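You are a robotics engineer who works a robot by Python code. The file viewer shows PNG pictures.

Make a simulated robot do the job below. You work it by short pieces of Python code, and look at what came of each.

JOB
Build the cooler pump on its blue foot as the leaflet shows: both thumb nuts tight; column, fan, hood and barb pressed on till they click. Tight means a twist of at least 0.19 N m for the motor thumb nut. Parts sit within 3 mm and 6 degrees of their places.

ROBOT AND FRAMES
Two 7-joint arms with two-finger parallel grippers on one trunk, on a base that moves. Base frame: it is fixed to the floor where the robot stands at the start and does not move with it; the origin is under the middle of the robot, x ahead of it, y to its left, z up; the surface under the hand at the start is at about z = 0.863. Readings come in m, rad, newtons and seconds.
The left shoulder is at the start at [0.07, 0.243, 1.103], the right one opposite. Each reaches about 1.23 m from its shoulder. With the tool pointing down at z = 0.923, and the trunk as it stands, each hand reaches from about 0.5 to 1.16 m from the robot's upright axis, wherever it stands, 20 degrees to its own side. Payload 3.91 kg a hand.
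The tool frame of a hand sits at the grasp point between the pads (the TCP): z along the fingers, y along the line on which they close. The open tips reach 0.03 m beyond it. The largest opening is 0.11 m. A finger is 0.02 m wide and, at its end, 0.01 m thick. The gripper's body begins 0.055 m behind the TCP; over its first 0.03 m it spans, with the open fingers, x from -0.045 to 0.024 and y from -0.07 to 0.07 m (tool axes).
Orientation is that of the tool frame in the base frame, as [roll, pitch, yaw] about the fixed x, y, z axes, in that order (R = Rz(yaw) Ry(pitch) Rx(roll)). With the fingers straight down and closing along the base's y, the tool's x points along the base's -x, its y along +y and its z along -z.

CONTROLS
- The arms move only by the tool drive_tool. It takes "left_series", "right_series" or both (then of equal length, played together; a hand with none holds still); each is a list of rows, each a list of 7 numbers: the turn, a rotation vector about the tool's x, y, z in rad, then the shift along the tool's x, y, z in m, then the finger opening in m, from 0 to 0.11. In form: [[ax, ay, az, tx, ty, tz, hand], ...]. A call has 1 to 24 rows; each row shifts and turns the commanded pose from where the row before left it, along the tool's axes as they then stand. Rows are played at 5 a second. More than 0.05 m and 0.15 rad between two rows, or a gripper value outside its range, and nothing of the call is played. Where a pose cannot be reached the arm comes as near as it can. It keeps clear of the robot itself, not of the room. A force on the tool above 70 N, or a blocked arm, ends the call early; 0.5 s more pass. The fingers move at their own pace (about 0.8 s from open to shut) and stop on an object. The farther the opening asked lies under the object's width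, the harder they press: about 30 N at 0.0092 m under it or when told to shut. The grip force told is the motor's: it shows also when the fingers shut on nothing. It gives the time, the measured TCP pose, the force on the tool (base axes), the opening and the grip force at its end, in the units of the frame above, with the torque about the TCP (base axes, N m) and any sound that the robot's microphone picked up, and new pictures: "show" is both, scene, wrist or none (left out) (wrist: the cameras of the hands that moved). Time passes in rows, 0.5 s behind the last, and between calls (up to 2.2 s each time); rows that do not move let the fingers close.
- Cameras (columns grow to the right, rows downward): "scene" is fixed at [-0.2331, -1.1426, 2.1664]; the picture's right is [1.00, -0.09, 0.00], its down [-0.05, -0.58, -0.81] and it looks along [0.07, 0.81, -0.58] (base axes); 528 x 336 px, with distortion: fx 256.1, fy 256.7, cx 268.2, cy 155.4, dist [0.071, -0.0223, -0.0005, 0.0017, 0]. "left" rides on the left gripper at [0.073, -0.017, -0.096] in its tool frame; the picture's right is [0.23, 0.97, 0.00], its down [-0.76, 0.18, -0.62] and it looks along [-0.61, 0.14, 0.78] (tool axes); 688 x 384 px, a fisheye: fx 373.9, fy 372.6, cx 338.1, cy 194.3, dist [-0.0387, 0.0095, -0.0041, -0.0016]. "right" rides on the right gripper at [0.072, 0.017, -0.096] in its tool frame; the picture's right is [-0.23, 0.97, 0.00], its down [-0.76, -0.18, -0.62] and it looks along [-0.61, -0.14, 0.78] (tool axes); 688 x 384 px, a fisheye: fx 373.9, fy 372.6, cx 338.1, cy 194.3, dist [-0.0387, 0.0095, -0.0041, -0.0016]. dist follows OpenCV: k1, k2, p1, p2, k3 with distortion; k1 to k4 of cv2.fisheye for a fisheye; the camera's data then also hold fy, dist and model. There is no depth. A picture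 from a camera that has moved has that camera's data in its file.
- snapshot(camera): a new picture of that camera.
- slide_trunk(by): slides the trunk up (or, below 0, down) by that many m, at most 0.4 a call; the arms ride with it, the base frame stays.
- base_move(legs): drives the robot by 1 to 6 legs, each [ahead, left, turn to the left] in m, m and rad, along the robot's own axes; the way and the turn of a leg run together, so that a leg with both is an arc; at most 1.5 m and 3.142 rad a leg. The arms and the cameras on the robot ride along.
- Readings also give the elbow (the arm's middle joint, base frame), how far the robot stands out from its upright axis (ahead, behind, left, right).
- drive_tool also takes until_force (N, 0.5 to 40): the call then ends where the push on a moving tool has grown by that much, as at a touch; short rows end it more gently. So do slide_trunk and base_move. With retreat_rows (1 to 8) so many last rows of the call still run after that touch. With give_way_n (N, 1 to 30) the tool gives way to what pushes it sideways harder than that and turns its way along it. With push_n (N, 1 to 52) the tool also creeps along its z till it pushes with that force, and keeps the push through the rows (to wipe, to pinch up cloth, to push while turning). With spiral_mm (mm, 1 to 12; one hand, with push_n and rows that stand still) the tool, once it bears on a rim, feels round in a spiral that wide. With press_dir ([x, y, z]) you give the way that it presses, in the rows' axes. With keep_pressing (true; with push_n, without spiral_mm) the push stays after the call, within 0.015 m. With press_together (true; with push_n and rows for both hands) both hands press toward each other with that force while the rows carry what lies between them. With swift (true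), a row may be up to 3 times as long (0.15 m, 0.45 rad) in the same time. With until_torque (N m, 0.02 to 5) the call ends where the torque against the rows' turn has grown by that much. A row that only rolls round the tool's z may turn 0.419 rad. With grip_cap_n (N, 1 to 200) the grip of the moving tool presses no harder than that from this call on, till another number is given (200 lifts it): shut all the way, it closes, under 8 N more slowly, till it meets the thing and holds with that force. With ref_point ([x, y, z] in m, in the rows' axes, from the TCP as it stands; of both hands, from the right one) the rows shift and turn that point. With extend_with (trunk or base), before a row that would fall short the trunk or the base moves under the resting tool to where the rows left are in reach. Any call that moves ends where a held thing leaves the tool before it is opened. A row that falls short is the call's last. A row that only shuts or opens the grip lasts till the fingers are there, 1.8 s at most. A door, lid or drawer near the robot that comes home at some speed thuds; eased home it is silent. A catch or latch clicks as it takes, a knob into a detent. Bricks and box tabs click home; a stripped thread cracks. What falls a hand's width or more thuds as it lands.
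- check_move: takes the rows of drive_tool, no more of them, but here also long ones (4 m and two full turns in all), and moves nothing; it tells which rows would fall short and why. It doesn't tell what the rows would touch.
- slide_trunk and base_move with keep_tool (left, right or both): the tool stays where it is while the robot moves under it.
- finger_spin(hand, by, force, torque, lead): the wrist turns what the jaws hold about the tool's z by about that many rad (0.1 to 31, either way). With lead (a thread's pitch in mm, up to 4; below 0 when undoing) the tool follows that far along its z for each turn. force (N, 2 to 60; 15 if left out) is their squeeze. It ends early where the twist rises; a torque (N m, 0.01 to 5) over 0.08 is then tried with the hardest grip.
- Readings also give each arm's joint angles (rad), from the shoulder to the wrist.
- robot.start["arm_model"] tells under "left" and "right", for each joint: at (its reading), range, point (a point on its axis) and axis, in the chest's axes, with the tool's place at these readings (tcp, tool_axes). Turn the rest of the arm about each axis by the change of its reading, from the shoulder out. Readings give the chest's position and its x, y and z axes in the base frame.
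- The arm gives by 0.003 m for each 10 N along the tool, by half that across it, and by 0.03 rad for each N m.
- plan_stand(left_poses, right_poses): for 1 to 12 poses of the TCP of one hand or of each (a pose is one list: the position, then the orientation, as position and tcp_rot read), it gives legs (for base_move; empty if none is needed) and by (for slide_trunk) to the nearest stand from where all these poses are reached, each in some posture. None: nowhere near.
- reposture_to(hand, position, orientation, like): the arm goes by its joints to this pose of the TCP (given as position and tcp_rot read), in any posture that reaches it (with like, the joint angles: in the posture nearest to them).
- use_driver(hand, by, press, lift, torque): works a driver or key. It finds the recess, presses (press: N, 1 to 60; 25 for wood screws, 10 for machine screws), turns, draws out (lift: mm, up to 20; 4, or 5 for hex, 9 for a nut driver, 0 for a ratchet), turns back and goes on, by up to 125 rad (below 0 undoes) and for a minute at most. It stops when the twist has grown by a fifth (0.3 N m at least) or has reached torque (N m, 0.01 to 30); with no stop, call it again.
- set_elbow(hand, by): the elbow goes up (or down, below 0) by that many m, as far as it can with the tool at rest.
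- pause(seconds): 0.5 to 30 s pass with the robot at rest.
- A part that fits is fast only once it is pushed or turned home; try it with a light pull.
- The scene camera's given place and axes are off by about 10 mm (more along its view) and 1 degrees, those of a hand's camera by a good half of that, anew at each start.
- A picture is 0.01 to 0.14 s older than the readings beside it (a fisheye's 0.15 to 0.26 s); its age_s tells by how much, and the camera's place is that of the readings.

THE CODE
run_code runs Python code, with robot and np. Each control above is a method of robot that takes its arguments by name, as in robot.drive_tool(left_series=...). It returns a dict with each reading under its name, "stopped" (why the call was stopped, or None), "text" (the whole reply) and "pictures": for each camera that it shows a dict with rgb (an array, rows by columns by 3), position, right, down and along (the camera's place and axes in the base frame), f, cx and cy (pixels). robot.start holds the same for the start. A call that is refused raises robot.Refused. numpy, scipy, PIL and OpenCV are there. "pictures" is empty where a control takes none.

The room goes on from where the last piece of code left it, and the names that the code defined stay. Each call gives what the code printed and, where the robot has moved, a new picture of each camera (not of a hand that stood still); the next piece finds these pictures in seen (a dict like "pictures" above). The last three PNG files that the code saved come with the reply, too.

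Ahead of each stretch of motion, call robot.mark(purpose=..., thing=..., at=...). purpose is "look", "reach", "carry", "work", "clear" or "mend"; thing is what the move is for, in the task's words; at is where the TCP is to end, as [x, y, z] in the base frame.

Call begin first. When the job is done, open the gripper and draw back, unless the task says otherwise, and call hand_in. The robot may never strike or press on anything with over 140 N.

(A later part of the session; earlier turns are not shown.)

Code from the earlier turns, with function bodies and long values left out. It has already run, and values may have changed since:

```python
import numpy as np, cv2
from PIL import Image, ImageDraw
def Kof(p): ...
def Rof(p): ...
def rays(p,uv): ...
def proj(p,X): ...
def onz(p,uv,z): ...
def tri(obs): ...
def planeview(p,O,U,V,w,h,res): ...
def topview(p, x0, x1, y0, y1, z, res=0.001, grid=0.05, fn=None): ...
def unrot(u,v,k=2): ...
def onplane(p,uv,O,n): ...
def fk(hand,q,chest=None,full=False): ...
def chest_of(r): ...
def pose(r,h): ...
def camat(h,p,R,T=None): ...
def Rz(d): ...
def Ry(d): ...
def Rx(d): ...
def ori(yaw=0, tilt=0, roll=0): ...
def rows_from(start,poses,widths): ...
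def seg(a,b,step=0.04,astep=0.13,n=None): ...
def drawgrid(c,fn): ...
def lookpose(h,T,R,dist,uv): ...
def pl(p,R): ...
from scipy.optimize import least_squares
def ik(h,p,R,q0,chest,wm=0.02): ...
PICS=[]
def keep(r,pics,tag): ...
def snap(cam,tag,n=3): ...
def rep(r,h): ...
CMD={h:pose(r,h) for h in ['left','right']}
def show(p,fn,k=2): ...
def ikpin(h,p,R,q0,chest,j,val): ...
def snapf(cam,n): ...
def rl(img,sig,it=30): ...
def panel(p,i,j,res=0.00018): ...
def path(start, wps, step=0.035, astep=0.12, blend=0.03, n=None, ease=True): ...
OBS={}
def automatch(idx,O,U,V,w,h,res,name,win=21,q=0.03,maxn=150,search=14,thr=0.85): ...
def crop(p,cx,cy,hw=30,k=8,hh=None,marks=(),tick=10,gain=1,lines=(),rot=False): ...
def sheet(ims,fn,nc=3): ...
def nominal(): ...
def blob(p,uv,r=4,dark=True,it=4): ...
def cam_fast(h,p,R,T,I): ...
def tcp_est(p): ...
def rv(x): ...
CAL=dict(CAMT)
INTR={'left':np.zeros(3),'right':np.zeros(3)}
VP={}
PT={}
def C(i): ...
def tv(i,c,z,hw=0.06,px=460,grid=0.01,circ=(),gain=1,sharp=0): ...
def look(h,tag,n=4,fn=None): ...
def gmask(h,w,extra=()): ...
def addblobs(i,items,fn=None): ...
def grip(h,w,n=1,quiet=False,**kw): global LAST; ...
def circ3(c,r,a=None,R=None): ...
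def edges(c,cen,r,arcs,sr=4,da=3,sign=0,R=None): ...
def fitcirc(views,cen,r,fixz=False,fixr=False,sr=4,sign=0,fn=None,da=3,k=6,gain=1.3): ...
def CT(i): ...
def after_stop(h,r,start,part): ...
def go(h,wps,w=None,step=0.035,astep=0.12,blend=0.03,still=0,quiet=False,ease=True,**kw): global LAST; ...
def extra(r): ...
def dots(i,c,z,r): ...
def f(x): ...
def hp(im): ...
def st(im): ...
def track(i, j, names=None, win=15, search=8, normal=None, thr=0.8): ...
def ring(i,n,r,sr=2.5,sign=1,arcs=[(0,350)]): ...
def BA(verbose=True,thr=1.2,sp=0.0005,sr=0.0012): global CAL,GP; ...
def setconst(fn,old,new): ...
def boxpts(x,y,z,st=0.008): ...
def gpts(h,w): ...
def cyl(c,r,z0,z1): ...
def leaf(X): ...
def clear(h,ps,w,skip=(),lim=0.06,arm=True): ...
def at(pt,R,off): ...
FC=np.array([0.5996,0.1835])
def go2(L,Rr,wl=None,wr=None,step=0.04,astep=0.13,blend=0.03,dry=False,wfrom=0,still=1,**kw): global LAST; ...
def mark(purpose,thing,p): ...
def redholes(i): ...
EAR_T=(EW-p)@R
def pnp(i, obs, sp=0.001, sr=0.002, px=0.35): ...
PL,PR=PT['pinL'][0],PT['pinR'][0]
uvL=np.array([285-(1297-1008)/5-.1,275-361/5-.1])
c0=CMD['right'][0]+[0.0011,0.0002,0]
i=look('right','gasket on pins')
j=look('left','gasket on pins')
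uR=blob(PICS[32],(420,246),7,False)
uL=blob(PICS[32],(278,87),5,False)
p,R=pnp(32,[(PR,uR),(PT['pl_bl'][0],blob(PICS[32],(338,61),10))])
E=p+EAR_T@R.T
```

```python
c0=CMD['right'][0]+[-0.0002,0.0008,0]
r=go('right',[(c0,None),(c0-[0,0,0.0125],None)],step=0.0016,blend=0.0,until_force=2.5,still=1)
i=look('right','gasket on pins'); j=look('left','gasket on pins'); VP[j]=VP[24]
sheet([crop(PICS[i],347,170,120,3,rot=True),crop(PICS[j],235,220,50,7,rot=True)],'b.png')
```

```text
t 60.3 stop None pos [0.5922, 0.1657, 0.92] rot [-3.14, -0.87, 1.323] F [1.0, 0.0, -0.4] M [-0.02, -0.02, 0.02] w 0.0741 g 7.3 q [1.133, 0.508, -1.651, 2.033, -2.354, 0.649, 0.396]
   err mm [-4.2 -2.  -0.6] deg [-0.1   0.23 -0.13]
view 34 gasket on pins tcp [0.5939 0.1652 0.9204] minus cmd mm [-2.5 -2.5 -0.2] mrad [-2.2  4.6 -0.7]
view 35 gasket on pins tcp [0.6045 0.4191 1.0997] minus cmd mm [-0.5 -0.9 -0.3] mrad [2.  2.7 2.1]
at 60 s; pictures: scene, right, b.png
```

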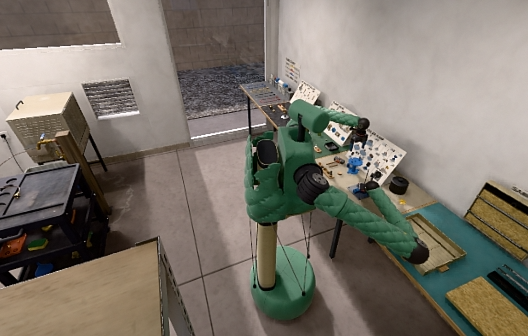

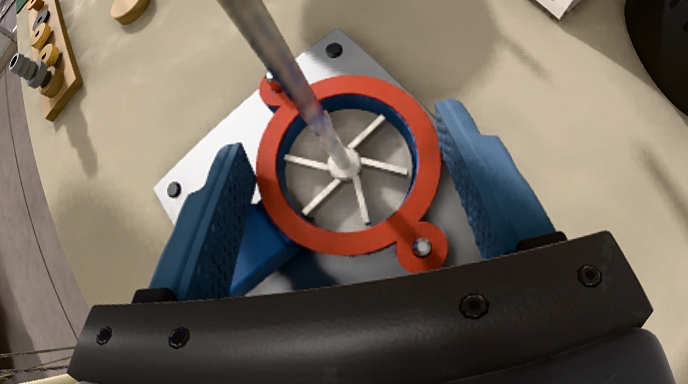

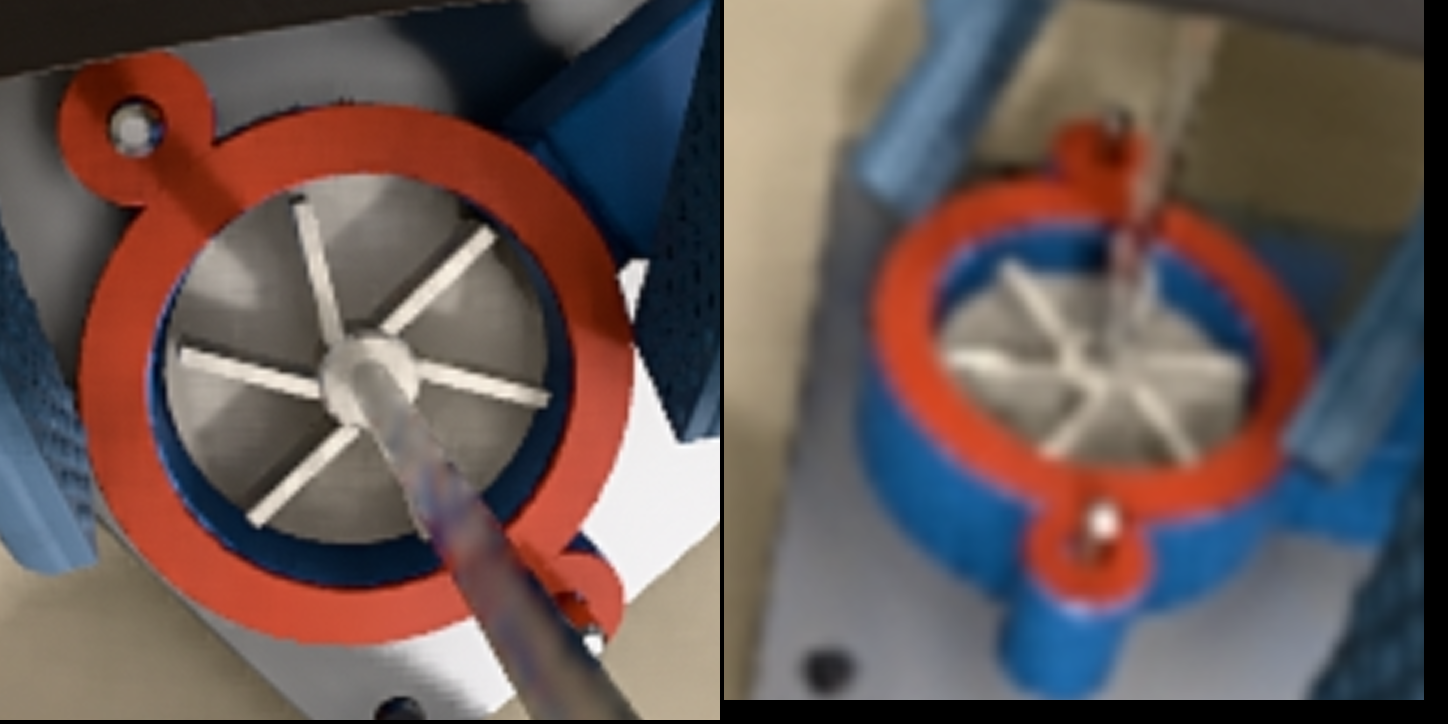

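```python
PLT=fitcirc([(24,[(-160,20)]),(23,[(-60,130)]),(21,[(-60,120)]),(4,[(-120,-10)])],[0.612,0.408,0.966],0.054,sr=4,fn='c.png'); print(PT['col_c'],PT['ear_n'],PT['ear_f'],PT['col_out']); d=PT['ear_f'][0]-PT['ear_n'][0]; print(np.degrees(np.arctan2(d[1],d[0])),(PT['ear_f'][0]+PT['ear_n'][0])/2)
sheet([crop(PICS[24],282,92,28,9),crop(PICS[24],389,114,28,9),crop(PICS[21],648,105,28,9),crop(PICS[21],628,180,28,9)],'a.png',2)
def camorient(h,T,az,el,dist,uv,flip):
    # tool pose whose camera sees T at pixel uv from azimuth az / elevation el, with the jaws level
    d=np.array([np.cos(np.radians(el))*np.cos(np.radians(az)),np.cos(np.radians(el))*np.sin(np.radians(az)),np.sin(np.radians(el))])
    f=lambda x:rays(cam_fast(h,np.zeros(3),ori(*x),CAL,INTR[h]),uv)[0]-d
    x=least_squares(f,[az-180,-100] if flip else [az,40]).x; R=ori(*x); return np.array(T)-d*dist-R@CAL[h][0],R,x
pO,RO,x=camorient('right',[*FC,1.0],78,-18,0.30,[340,135],True); print(pO,x)
c=cam_fast('right',pO,RO,CAL,INTR['right']); print(c['position'],proj(c,[[*FC,0.893],[*FC,1.065],[*FC,1.085],PR,PL]))
ps=go2(None,[(CMD['right'][0]+[-0.012,-0.05,0.035],None),(pO,RO)],dry=True)['right']; clear('right',ps,0.11)
```

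```text
circle [0.6125 0.4082 0.9638 0.0544] n [60, 57, 53, 37] rms px 0.55
(array([0.6125, 0.4081, 0.9655]), np.float64(0.6679548982566879)) (array([0.5686, 0.3946, 0.8677]), np.float64(0.37783128783118325)) (array([0.6563, 0.4203, 0.8683]), np.float64(0.12615415284979986)) (array([0.5929, 0.4732, 0.8893]), np.float64(0.17130292742850212))
16.30541209058923 [0.6125 0.4075 0.868 ]
[0.5589 0.0095 1.0405] [-108.2838 -101.1306]
[ 0.5403 -0.0956  1.0927] [[365.3067 242.4474]
 [320.9744  56.9667]
 [314.8133  32.1845]
 [395.4707 253.2195]
 [337.0688 216.502 ]]
every row is in reach
right clearances {('fingers', 'table'): (0.0402, 0.0), ('fingers', 'shaft'): (0.0509, 0.0), ('fingers', 'foot'): (0.0204, 0.0), ('fingers', 'pinL'): (0.0498, 0.0), ('fingers', 'pinR'): (0.0321, 0.07), ('body', 'shaft'): (0.0551, 0.0), ('camera', 'shaft'): (0.0353, 0.0)} q end [ 0.25  0.67 -0.75  2.21 -1.13  0.28 -1.26]
at 60 s; pictures: scene, c.png, a.png
```

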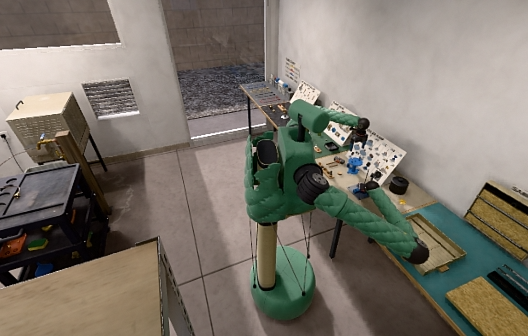

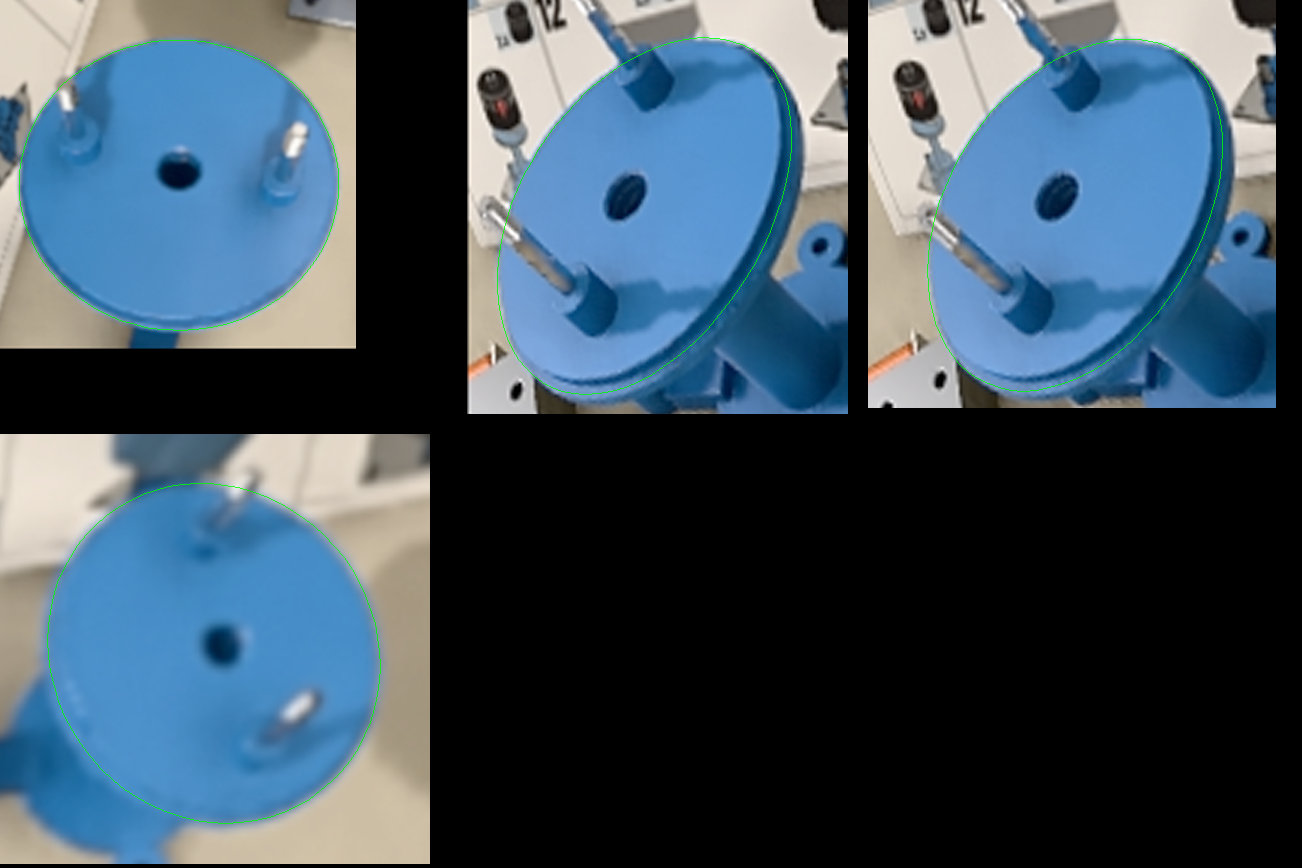

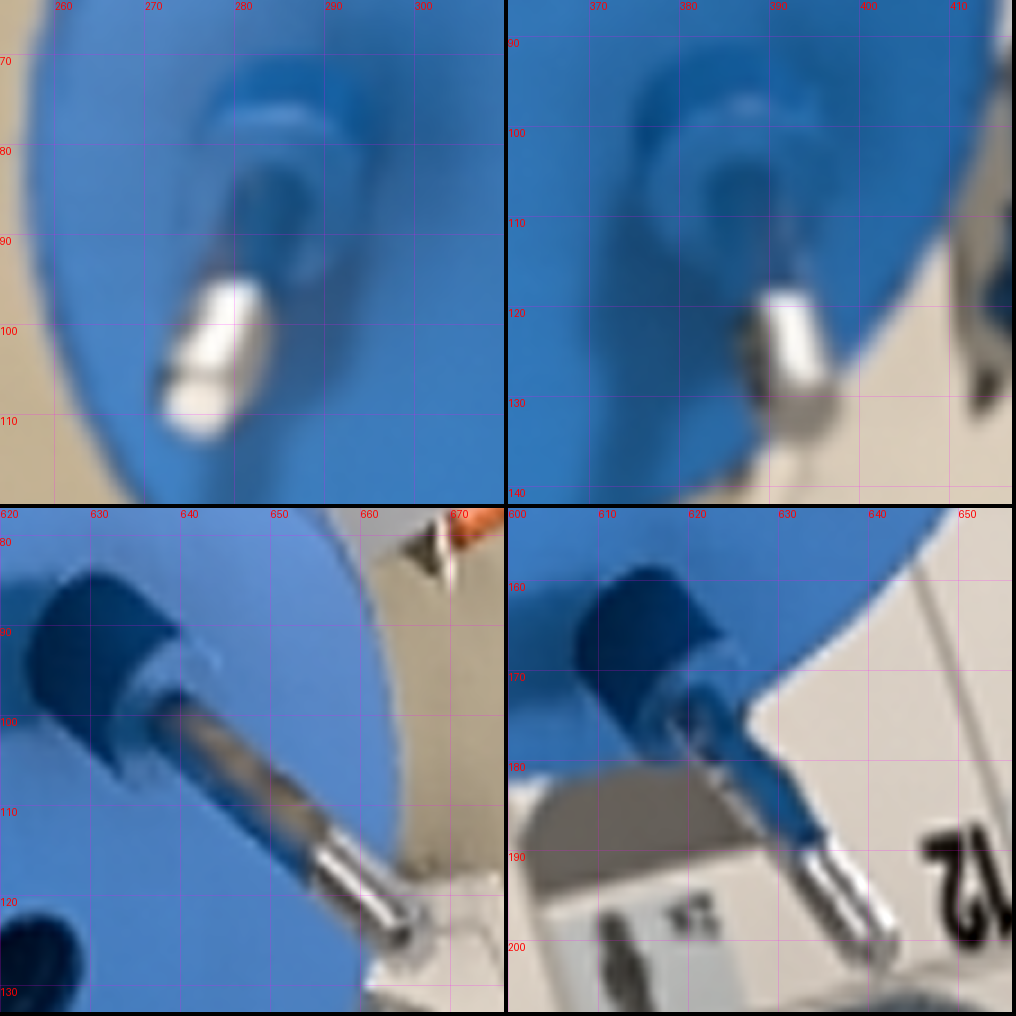

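```python
SN=tri([(C(24),(276,109)),(C(21),(665.3,124))]); SF=tri([(C(24),(392.3,131.3)),(C(21),(640.8,201.5))]); print(SN,SF,(SN[0]+SF[0])/2,np.linalg.norm(SN[0]-SF[0])); d=SF[0]-SN[0]; print(np.degrees(np.arctan2(d[1],d[0])))
print('boss tops',tri([(C(24),(284.3,86)),(C(21),(638.5,100))]),tri([(C(24),(386,106.5)),(C(21),(620,174))]))
print('thread start',tri([(C(24),(279,99.5)),(C(21),(657.5,116.8))]))
COL=np.array([0.6125,0.408])
mark('clear','gasket',pO)
r=grip('right',0.088)
i=look('right','gasket free')
pC=np.array([*COL,1.003])+[0.0004,0.0006,0]
mark('reach','column',pC)
r=go2([(pC+[0,0,0.06],ori(-73.7)),(pC,ori(-73.7))],[(CMD['right'][0]+[-0.012,-0.05,0.035],None),(pO,RO)],wr=0.11,wl=0.098,wfrom=1,still=2,blend=0.02)
i=look('left','at column',fn='a.png'); j=look('right','side view',8)
Image.fromarray(PICS[j]['rgb']).resize((1376,768),Image.LANCZOS).save('b.png')
```

```text
(array([0.5801, 0.3969, 1.0111]), [[-0.6, -0.5], [-0.2, 0.6]]) (array([0.6451, 0.4169, 1.0113]), [[0.2, 0.2], [0.1, -0.2]]) [0.6126 0.4069 1.0112] 0.06805081826017721
17.105226003508648
boss tops (array([0.5803, 0.3977, 0.9781]), [[-0.2, -0.2], [-0.1, 0.2]]) (array([0.6451, 0.417 , 0.9777]), [[0.4, 0.4], [0.1, -0.4]])
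thread start (array([0.5801, 0.3982, 1.001 ]), [[-0.0, -0.0], [-0.0, 0.0]])
t 61.1 stop None pos [0.5946, 0.1662, 0.9195] rot [-3.14, -0.87, 1.324] F [0.7, 0.3, 0.6] M [0.0, -0.01, -0.04] w 0.088 g 0.0 q [1.133, 0.508, -1.653, 2.033, -2.353, 0.648, 0.396]
    left_mean force : [0.07, 0.09, -0.09]
    right_mean force : [0.27, -0.04, 0.45]
view 36 gasket free tcp [0.595  0.1658 0.9197] minus cmd mm [-1.4 -1.9 -0.9] mrad [-2.8  4.9 -0.5]
rows 12 min TCP gap 0.3123161656134943
t 63.6 stop None pos [0.6108, 0.4064, 1.0027] rot [-3.139, -0.002, 1.862] F [-0.3, 0.6, 1.1] M [0.02, 0.02, 0.01] w 0.0995 g 0.1 q [1.059, 1.274, -1.237, 2.128, 1.361, -1.513, -0.445]
t 63.6 stop None pos [0.5555, 0.0084, 1.04] rot [-0.004, -1.382, -1.879] F [-0.1, -0.2, 0.2] M [0.04, 0.03, -0.01] w 0.11 g 0.1 q [0.602, 0.862, -1.18, 2.225, -2.48, -0.159, 0.204]
    left_mean force : [0.02, -0.28, -0.25]
    right_mean force : [0.09, -0.25, -0.35]
view 37 at column tcp [0.6113 0.4067 1.0024] minus cmd mm [-1.6 -1.9 -0.6] mrad [1.3 2.6 7.8]
view 38 side view tcp [0.5566 0.0074 1.0402] minus cmd mm [-2.3 -2.  -0.3] mrad [-5.4  1.9  5.9]
at 64 s; pictures: scene, right, left, a.png, b.png
```

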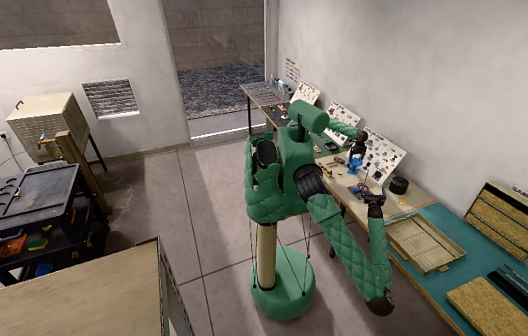

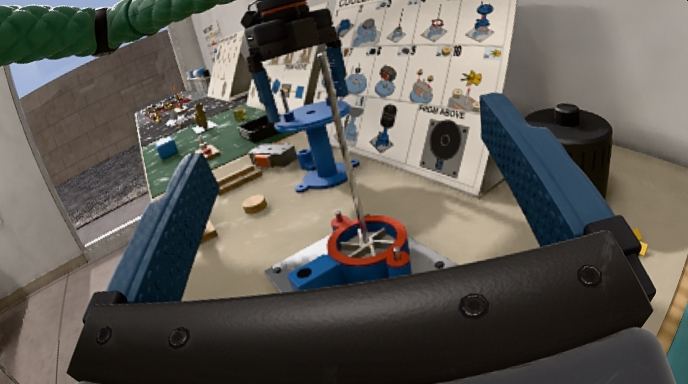

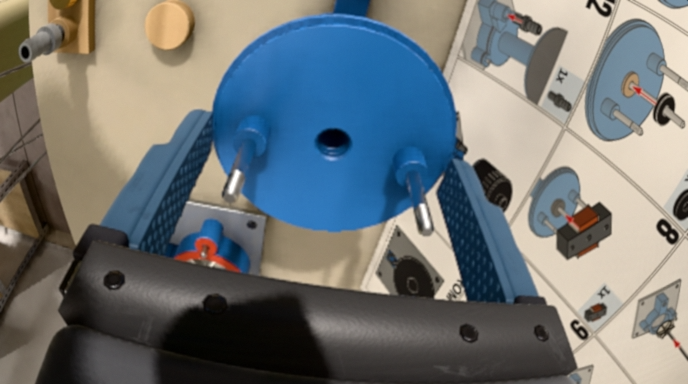

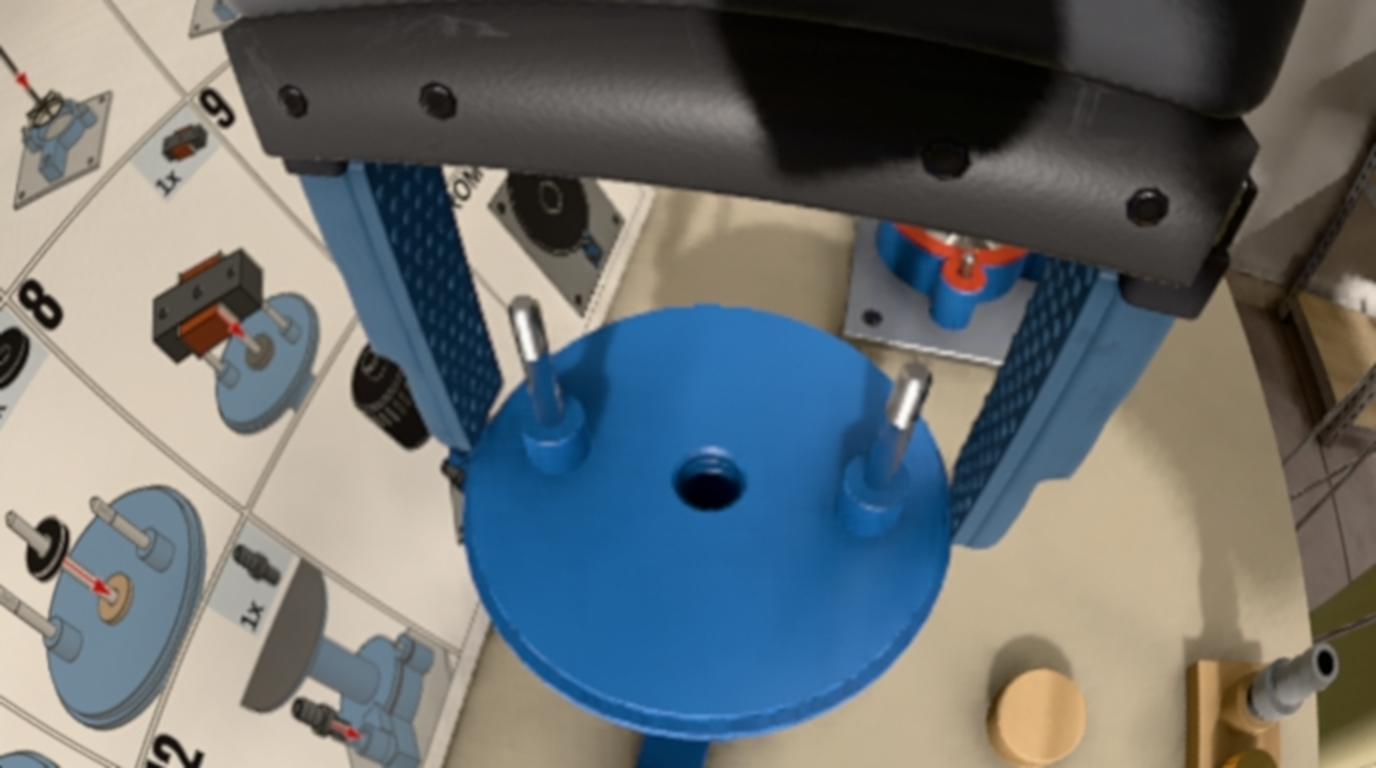

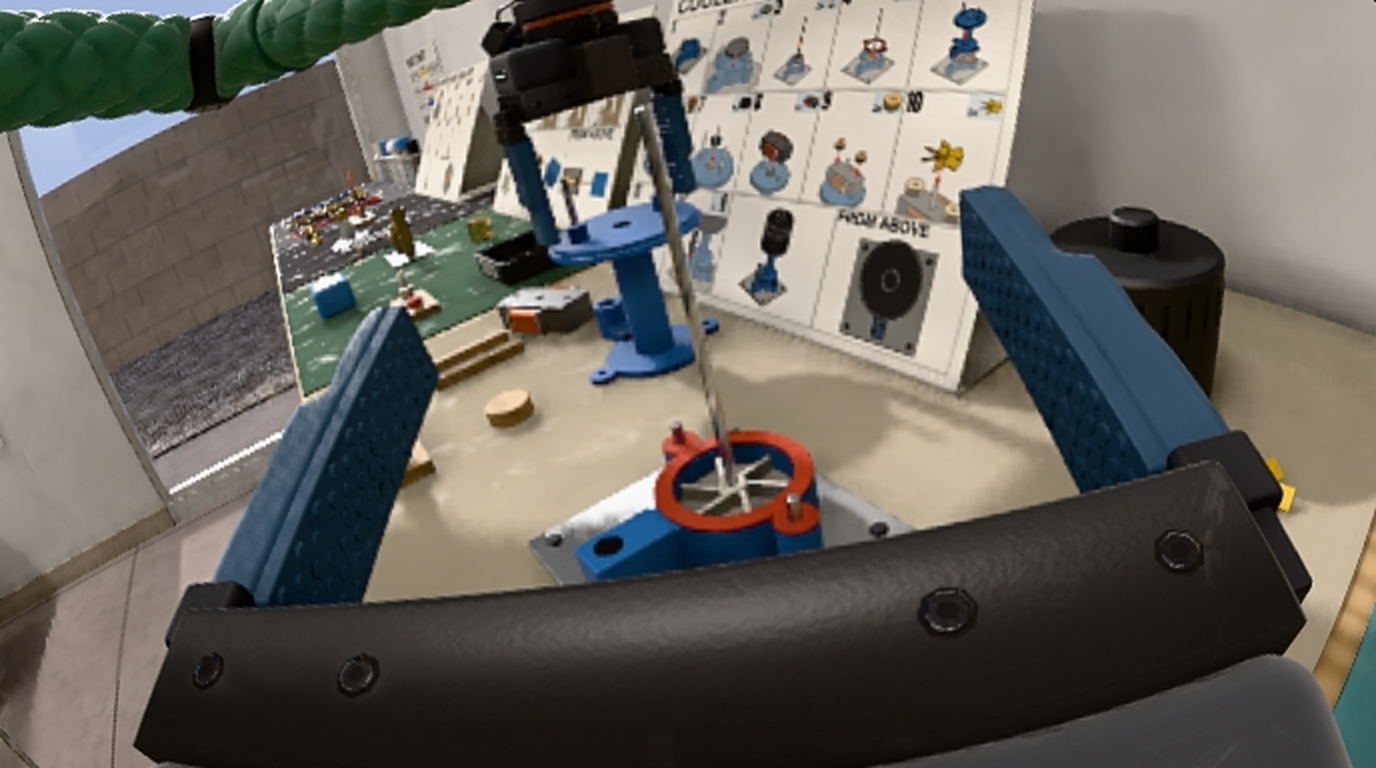

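```python
PICS[37]['mask']=gmask('left',0.1)
print(track(37,17),track(38,19),track(38,17),track(38,5),track(38,1))
ims=addblobs(37,[('pl_bl',None,7)])+addblobs(38,[('pl_br',None,6),('ear_n',None,3),('ft_out',None,9),('col_c',None,6)])
for n in ['pinL','pinR']: uv=proj(C(38),PT[n][0]); ims.append(crop(PICS[38],*uv[0],10,14,marks=uv))
uv=proj(C(38),[*FC,1.065]); ims.append(crop(PICS[38],*uv[0],10,14,marks=uv))
for X in (SN[0],SF[0],PT['col_c'][0]): uv=proj(C(37),X); ims.append(crop(PICS[37],*uv[0],22,7,marks=uv,gain=1.3))
sheet(ims,'a.png',4)
```

```text
50 36 35 36 31
at 64 s; pictures: a.png
```

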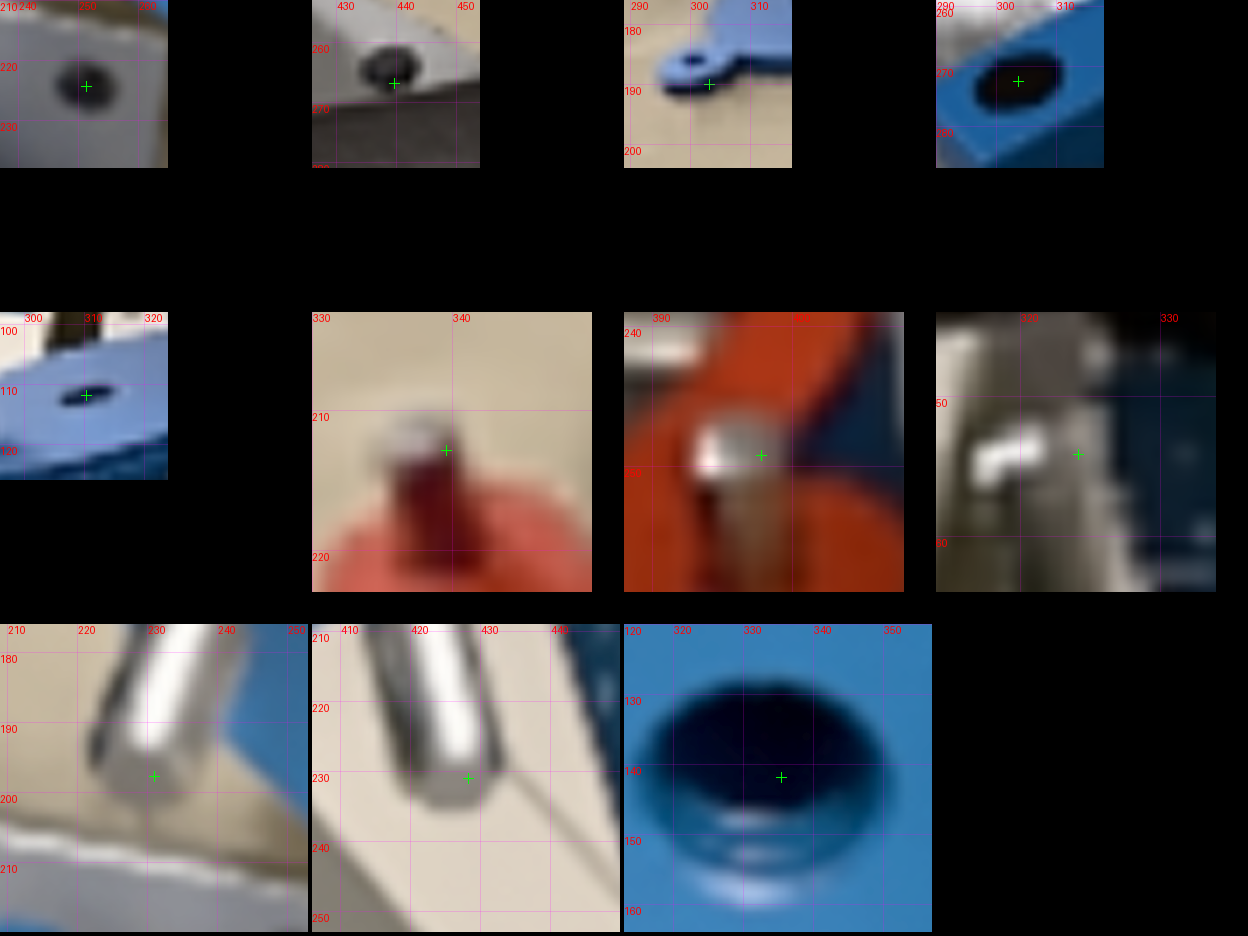

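```python
def ob(n,i,uv): OBS.setdefault(n,{})[i]=np.array(uv,float)
ob('pl_br',38,(439,264.3)); ob('ear_n',38,(300.6,186)); ob('pinL',38,(337.6,211.6)); ob('pinR',38,(396.3,247.9))
ob('col_c',37,(332.8,143.3)); ob('col_c',17,(335.8,89.3))
for n,a,b_,c_ in [('sn',(276,109),(665.3,124),(229.3,197.5)),('sf',(392.3,131.3),(640.8,201.5),(425.7,231.3))]: ob(n,24,a); ob(n,21,b_); ob(n,37,c_)
BA()
for n in ['col_c','sn','sf','ear_n','ear_f','pinL','pinR','ft_out','col_out']: print(n,PT[n],VP[37][1].T@(PT[n][0]-VP[37][0]))
pnp(25,[(PT['pl_bl'][0],blob(PICS[25],(418,60),8)),(PT['ear_n'][0],blob(PICS[25],proj(C(25),PT['ear_n'][0])[0],4))])
print(tri([(C(25),(448-433/4-.1,220-35/4-.1)),(C(38),(320.3,53.5))]),onplane(C(38),(320.3,53.5),np.array([*FC,1]),np.array([0.2,1,0])))
```

```text
n 638 rms 0.21982275513190663
left t [ 0.0809 -0.0154 -0.101 ] d [ 0.0088  0.0013 -0.005   0.     -0.0052  0.0039  0.0007 -0.0013  0.5433]
right t [ 0.072   0.0152 -0.0943] d [-0.0007 -0.0012  0.0016 -0.0026 -0.01   -0.0032 -0.0002  0.2572  0.5551]
g [ 0.0001  0.0096  0.0554  0.0283  0.0235  0.0453 -0.0652  0.0235  0.0249 -0.0652]
1 start 170 [ 0.2 -0.1 -0.4 -0.3  0.8  0. ]
2 start 220 [-0.5  0.1  0.4 -0.6  0.4  0.1]
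3 up 179 [ 0.   0.9  0.7 -2.5  0.6  0.8]
4 up 319 [-1.3 -0.6  1.7  0.1  0.2 -1.8]
5 leaflet 350 [ 0.3 -0.2 -0.1 -0.2 -0.6 -0.6]
7 tray 97 [ 1.   1.3  0.7 -1.6 -6.   0.4]
8 over strainer 7 [ 0.2 -0.4  1.5 -0.9  1.3  0.1]
9 strainer gripped 7 [-0.3 -0.1  0.3 -0.5 -0.4 -0.9]
10 strainer over foot 83 [-0.5 -0.8  0.2  1.5  1.9 -0.9]
11 strainer near foot 4 [-0.5 -0.8  1.1  0.   0.2 -0.4]
13 strainer in 7 [ 0.4  0.2 -0.5 -0.3 -0.3 -0.2]
16 near shaft 2 [-0.5  1.8 -2.3 -3.7 -4.3  0.3]
17 over column 118 [-1.2 -0.  -1.   0.1 -1.4  0.7]
19 shaft over foot 109 [ 2.8 -1.8  4.4 -1.4 -1.3 -1.9]
21 shaft down 84 [ 0.   0.3  0.3  1.5  1.2 -0.9]
23 shaft down 69 [-0.4 -0.6  0.1 -0.5 -0.1 -0.1]
24 shaft down 116 [-0.8 -0.1 -0.5  0.4 -0.8  2.4]
37 at column 54 [ 0.4  0.3  0.2  0.3 -1.4  0.1]
38 side view 142 [ 0.9  0.3 -0.6 -1.5  0.6 -1.7]
col_c (array([0.612 , 0.4077, 0.9668]), np.float64(1.096558505843064)) [0.0007 0.0005 0.036 ]
sn (array([0.5798, 0.3969, 1.0119]), np.float64(0.7322744290971811)) [-0.0003 -0.0335 -0.0091]
sf (array([0.6446, 0.4168, 1.0124]), np.float64(0.5959640650815763)) [ 0.0001  0.0343 -0.0097]
ear_n (array([0.5681, 0.3946, 0.8687]), np.float64(0.3697464387042174)) [ 0.0006 -0.0452  0.1341]
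ear_f (array([0.6559, 0.4204, 0.8692]), np.float64(0.12892227900142214)) [0.     0.0463 0.1336]
pinL (array([0.5863, 0.2276, 0.9046]), np.float64(0.6549365278238783)) [-0.1645 -0.076   0.0979]
pinR (array([0.6129, 0.1394, 0.9041]), np.float64(0.6688565266811787)) [-0.2566 -0.0759  0.0983]
ft_out (array([0.5343, 0.1631, 0.8946]), np.float64(0.19579040401638448)) [-0.2113 -0.1443  0.1079]
col_out (array([0.5924, 0.4732, 0.8903]), np.float64(0.1573175084117911)) [0.0689 0.0006 0.1125]
pnp [ 0.6 -0.2 -0.1 -0.3 -0.5 -0.3] res [ 0.   0.  -0.1  0. ]
(array([0.5984, 0.183 , 1.0659]), [[0.3, -2.4], [0.5, -0.8]]) [0.598  0.1838 1.0654]
at 64 s; pictures: none, as the robot has not moved
```

```python
r=go('left',[(CMD['left'][0]+[0.0004,0.0002,-0.0046],None)],w=0.092,step=0.0025)
r=grip('left',0.0,grip_cap_n=200)
i=look('left','column gripped'); j=look('right','side'); VP[j]=VP[38]
sheet([crop(PICS[i],335,150,140,4,hh=100,rot=True),crop(PICS[j],312,110,50,8)],'a.png')
```

```text
t 64.9 stop None pos [0.6121, 0.4078, 0.9971] rot [-3.139, -0.003, 1.858] F [-0.1, 0.2, 0.4] M [0.0, 0.03, 0.0] w 0.092 g 0.0 q [1.054, 1.272, -1.239, 2.122, 1.356, -1.506, -0.452]
   err mm [-1.2 -1.  -1.3] deg [0.12 0.19 0.16]
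t 66.2 stop None pos [0.6119, 0.4077, 0.9973] rot [-3.139, -0.003, 1.857] F [-0.6, -0.3, 0.8] M [-0.04, -0.01, 0.0] w 0.0812 g 29.4 q [1.054, 1.272, -1.239, 2.124, 1.354, -1.508, -0.452]
    left_mean force : [-0.34, 0.01, 0.06]
    right_mean force : [0.02, -0.1, 0.3]
view 39 column gripped tcp [0.6123 0.4078 0.9974] minus cmd mm [-1. -1. -1.] mrad [1.7 4.5 1.1]
view 40 side tcp [0.5568 0.0077 1.0401] minus cmd mm [-2.2 -1.7 -0.4] mrad [-4.2  2.8  3. ]
at 66 s; pictures: scene, left
```

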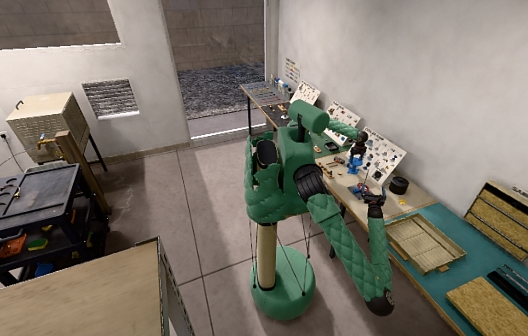

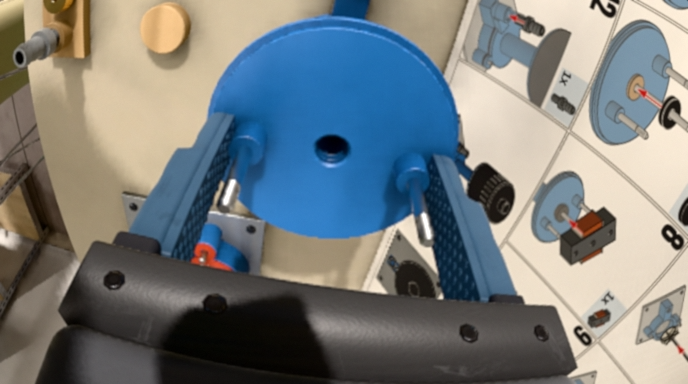

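```python
RC=Rz(90.3)@CMD['left'][1]; pT=np.array([0.5993,0.1838,1.211])
mark('carry','column',[*FC,1.03])
wps=[(CMD['left'][0]+[-0.003,-0.002,0.06],None),([0.595,0.31,1.225],Rz(62)@CMD['left'][1]),(pT+[0,0.005,0.016],RC),(pT,RC)]
ps=go2(wps,None,dry=True,step=0.03,astep=0.11,blend=0.02,still=2)['left']; clear('left',ps,0.082,skip=['column'])
r=go2(wps,None,step=0.03,astep=0.11,blend=0.02,still=2)
i=look('left','column over shaft'); j=look('right','side',6); VP[j]=VP[38]
sheet([crop(PICS[j],315,50,85,7,hh=50,gain=1.4)],'b.png')
```

```text
every row is in reach
left clearances {} q end [ 1.91  0.92 -1.78  2.2   1.77 -1.5   1.55]
t 70.3 stop None pos [0.5979, 0.1814, 1.2092] rot [3.14, -0.002, -2.853] F [0.3, -0.3, -2.2] M [-0.01, 0.0, 0.01] w 0.0812 g 29.6 q [1.494, 0.902, -1.286, 2.222, 1.665, -1.777, 1.613]
    left_mean force : [0.5, -0.18, -2.01]
    right_mean force : [0.14, -0.06, 0.31]
view 41 column over shaft tcp [0.598  0.181  1.2092] minus cmd mm [-1.3 -2.8 -1.8] mrad [-0.1  2.5  0.5]
view 42 side tcp [0.5575 0.0078 1.0411] minus cmd mm [-1.5 -1.7  0.6] mrad [-3.4  2.5  3.2]
at 70 s; pictures: scene, left, b.png
```

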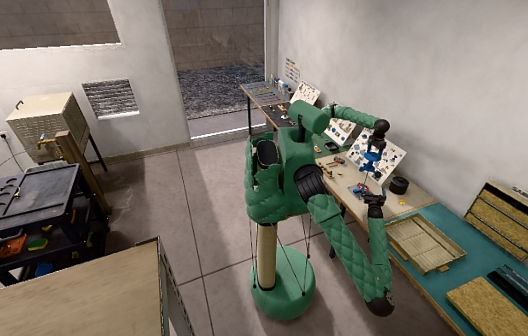

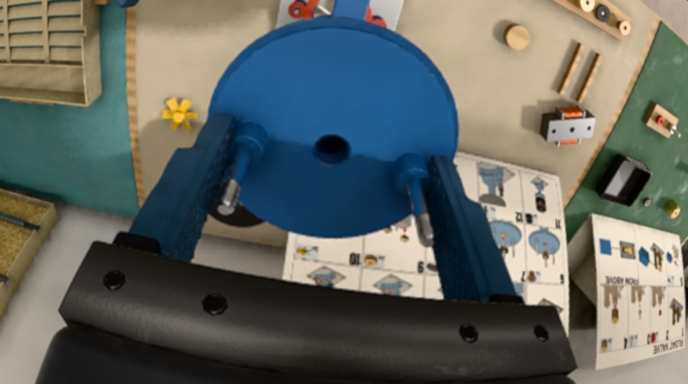

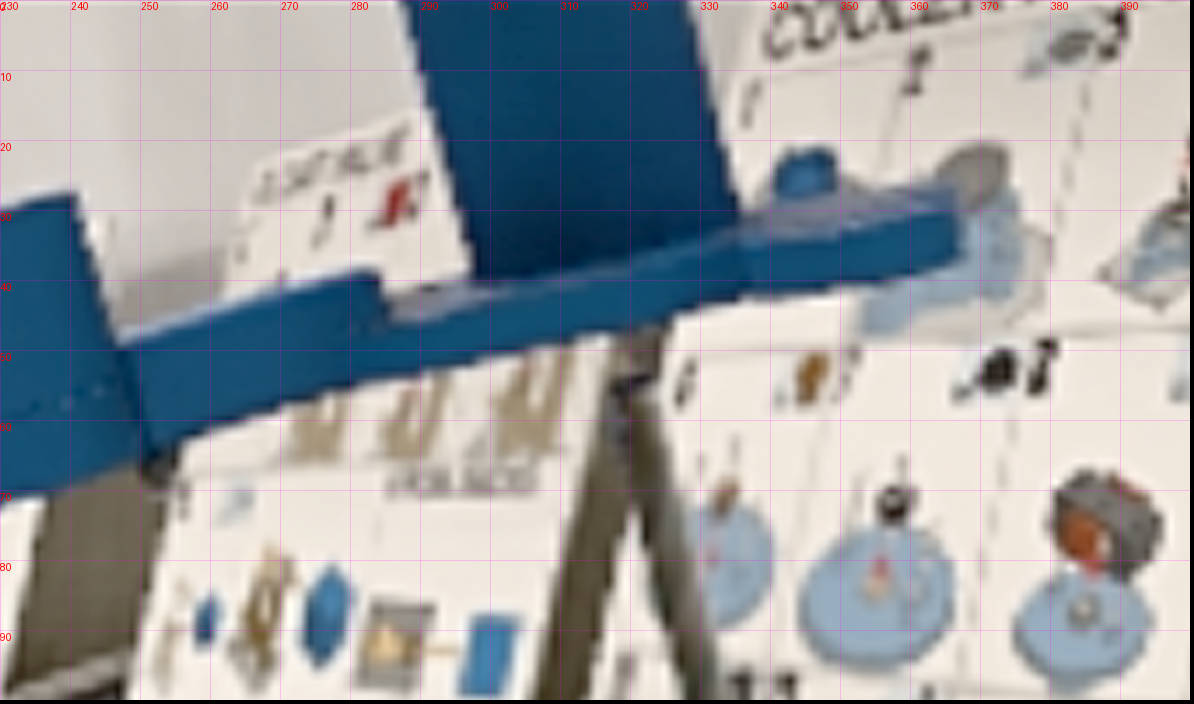

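```python
PICS[41]['mask']=gmask('left',0.0812,[circ3([0,0,0.033],0.058)])
def regis(i,refs,pts=(),sp=0.002,sr=0.004):
    for j in refs: track(i,j)
    o=[(PT[n][0],OBS[n][i]) for n in OBS if i in OBS[n] and n in PT and PT[n][1]<1]+list(pts); print(len(o),end=' ')
    return pnp(i,o,sp,sr)
p,R=regis(41,[4,5,19],[(PT[n][0],blob(PICS[41],proj(C(41),PT[n][0])[0],4)) for n in ['st_c','st_l','st_r']]); regis(42,[38])
print('tcp',p,'bottom',p+R@[0.0003,0,0.134],'z axis',R[:,2])
def side(j,uv,P=None):
    P=np.array([0.5985,0.1833,1]) if P is None else np.array(P); n=P-C(j)['position']; n[2]=0; n/=np.linalg.norm(n); return onplane(C(j),uv,P,n)
print(side(42,(312.5,20)),side(42,(307.5,0)),side(42,(320.3,53.5)))
```

```text
52 pnp [ 2.1 -0.9  0.6  1.5  1.1 -0.7] res [-0.2 -0.1 -0.2 -0.2  0.1  0.   0.   0.  -0.   0.3  0.2  0.2 -0.   0.2  0.  -0. ]
134 pnp [ 0.4 -0.6 -1.7  4.  -1.   1.4] res [ 0.   0.  -0.  -0.2 -0.1 -0.   0.1 -0.  -0.2 -0.  -0.1 -0.2  0.1 -0.1 -0.  -0. ]
tcp [0.6001 0.1801 1.2098] bottom [0.5993 0.1802 1.0758] z axis [-0.0036  0.0014 -1.    ]
[0.5989 0.1832 1.0935] [0.599  0.1832 1.11  ] [0.5985 0.1833 1.0663]
at 70 s; pictures: none, as the robot has not moved
```

```python
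RC2=rv([-0.004,-0.001,0])@CMD['left'][1]; c0=CMD['left'][0]+[-0.0005,0.0031,0]
r=go('left',[(c0-[0,0,0.003],RC2),(c0-[0,0,0.028],RC2)],step=0.003,blend=0.001,until_force=3,ease=False)
if not r['stopped']:
    r=go('left',[(c0+[0.001,0.0003,-0.164],RC2)],step=0.012,until_force=3,still=1)
i=look('left','column low'); j=look('right','side',6); regis(j,[38])
sheet([crop(PICS[j],345,150,110,4,hh=150,gain=1.4)],'b.png')
```

```text
t 73.2 stop None pos [0.5966, 0.1856, 1.182] rot [3.14, -0.002, -2.853] F [-1.2, -0.5, -2.7] M [-0.05, -0.02, 0.03] w 0.0812 g 29.8 q [1.457, 0.916, -1.304, 2.234, 1.621, -1.752, 1.602]
   err mm [-2.2 -1.3 -1. ] deg [ 0.28  0.19 -0.07]
t 79.1 stop None pos [0.5981, 0.186, 1.0458] rot [-3.14, -0.004, -2.853] F [0.2, 0.2, -2.0] M [0.0, -0.01, -0.01] w 0.0812 g 30.4 q [1.285, 0.927, -1.41, 2.227, 1.389, -1.618, 1.571]
   err mm [-1.7 -1.2 -1.2] deg [ 0.08  0.25 -0.07]
view 43 column low tcp [0.5985 0.1855 1.0458] minus cmd mm [-1.3 -1.7 -1.2] mrad [ 1.8  4.6 -0. ]
view 44 side tcp [0.5576 0.0076 1.0409] minus cmd mm [-1.3 -1.9  0.4] mrad [-3.3  2.7  3.7]
109 pnp [ 0.  -0.2 -1.7  3.9 -2.4  1.2] res [ 0.2 -0.3  0.  -0.1 -0.2  0.1 -0.1 -0.2 -0.1 -0.1  0.2 -0.4  0.1 -0.   0.   0.1]
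at 79 s; pictures: scene, left, b.png
```

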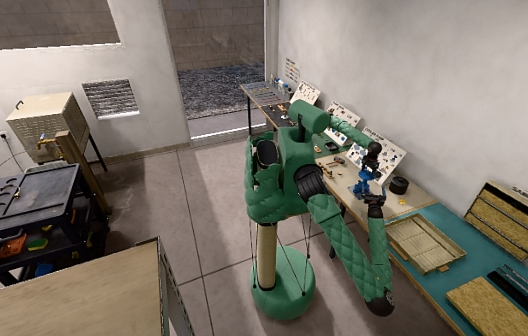

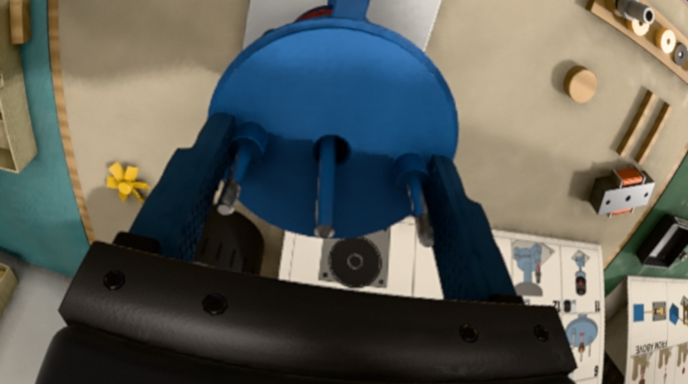

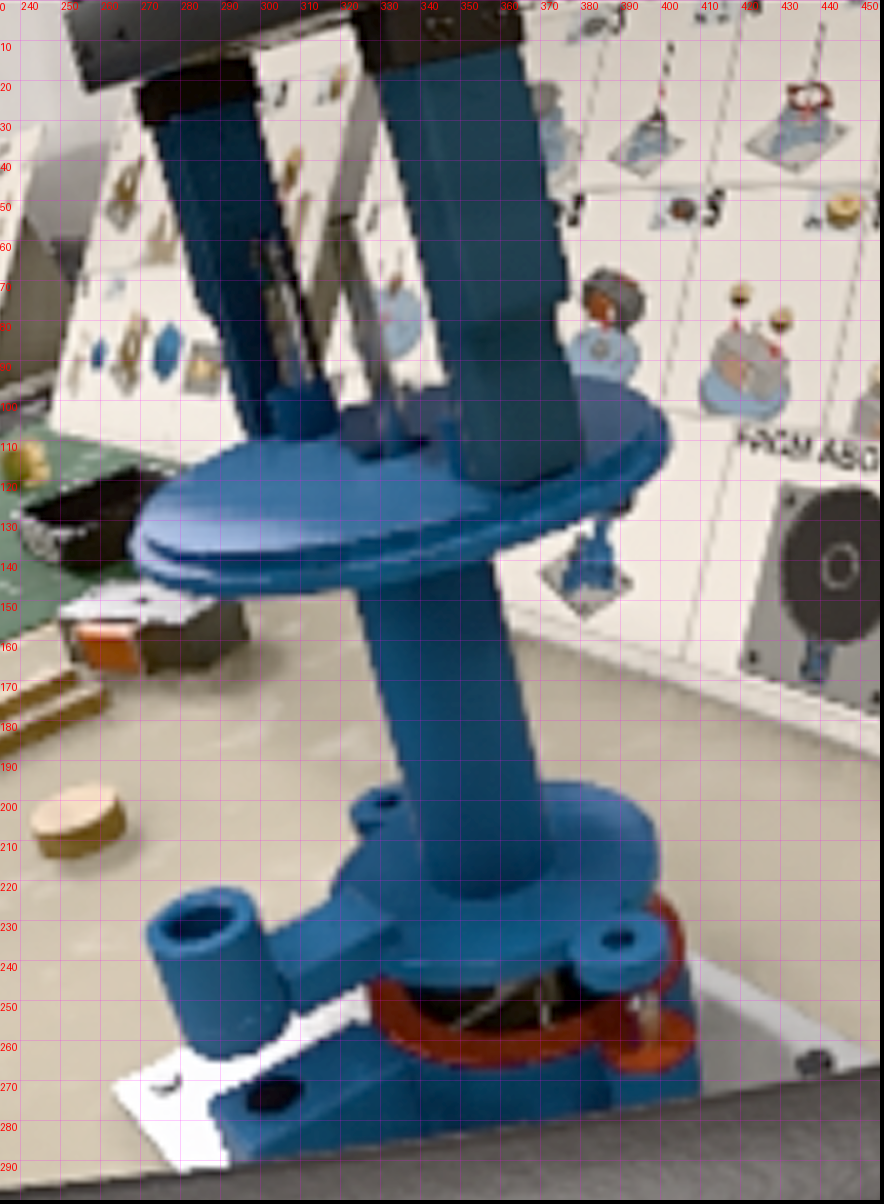

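```python
PICS[43]['mask']=PICS[41]['mask']
p,R=regis(43,[10,5,19,17],[(PT[n][0],blob(PICS[43],proj(C(43),PT[n][0])[0],4)) for n in ['st_c','st_l','st_r']])
uR=blob(PICS[44],(389.5,234.5),6); uL=blob(PICS[44],(331.5,200.5),4); print(uR,uL)
EC=np.array([[0.0004,-0.0459,0.1285],[0.0,0.0459,0.1285]]); E=p+EC@R.T; print(p,R[:,2],E,E[0]-PT['pinR'][0],E[1]-PT['pinL'][0])
print(onz(C(44),uR,E[0][2])-PT['pinR'][0],onz(C(44),uL,E[1][2])-PT['pinL'][0])
print(proj(C(44),[PT['pinR'][0],PT['ft_out'][0],PT['pl_br'][0]]),blob(PICS[44],(303,273),9),proj(C(38),[PT['pinR'][0],PT['ft_out'][0]]),OBS['ft_out'][38])
print('shaft top',tri([(C(43),(323.5,232)),(C(44),(320.3,53.5))]))
sheet([crop(PICS[44],392,245,22,12,gain=1.4,marks=proj(C(44),[PT['pinR'][0],[*PT['pinR'][0][:2],E[0][2]]])),crop(PICS[43],328,185,60,5,gain=1.6)],'b.png')
```

```text
26 pnp [-0.4 -0.9  2.   3.4 -1.   0.9] res [ 0.1 -0.   0.1  0.1  0.3  0.1 -0.2  0.1  0.1 -0.   0.1 -0.2 -0.   0.  -0.3 -0.1]
[389.5378 234.6902] [331.955  200.4361]
[0.5981 0.1846 1.0478] [-0.0027  0.0012 -1.    ] [[0.6106 0.1407 0.9192]
 [0.5847 0.2288 0.9194]] [-0.0023  0.0013  0.0152] [-0.0016  0.0012  0.0148]
[-0.0028  0.0014  0.0152] [-0.0021  0.0016  0.0148]
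[[395.8756 249.0419]
 [303.6186 273.5476]
 [439.0292 265.2352]] [303.5001 273.4862] [[396.1124 247.9533]
 [303.88   272.5363]] [303.7517 272.6279]
shaft top (array([0.598 , 0.1828, 1.0663]), [[-0.0, 0.0], [-0.0, 0.0]])
at 79 s; pictures: b.png
```

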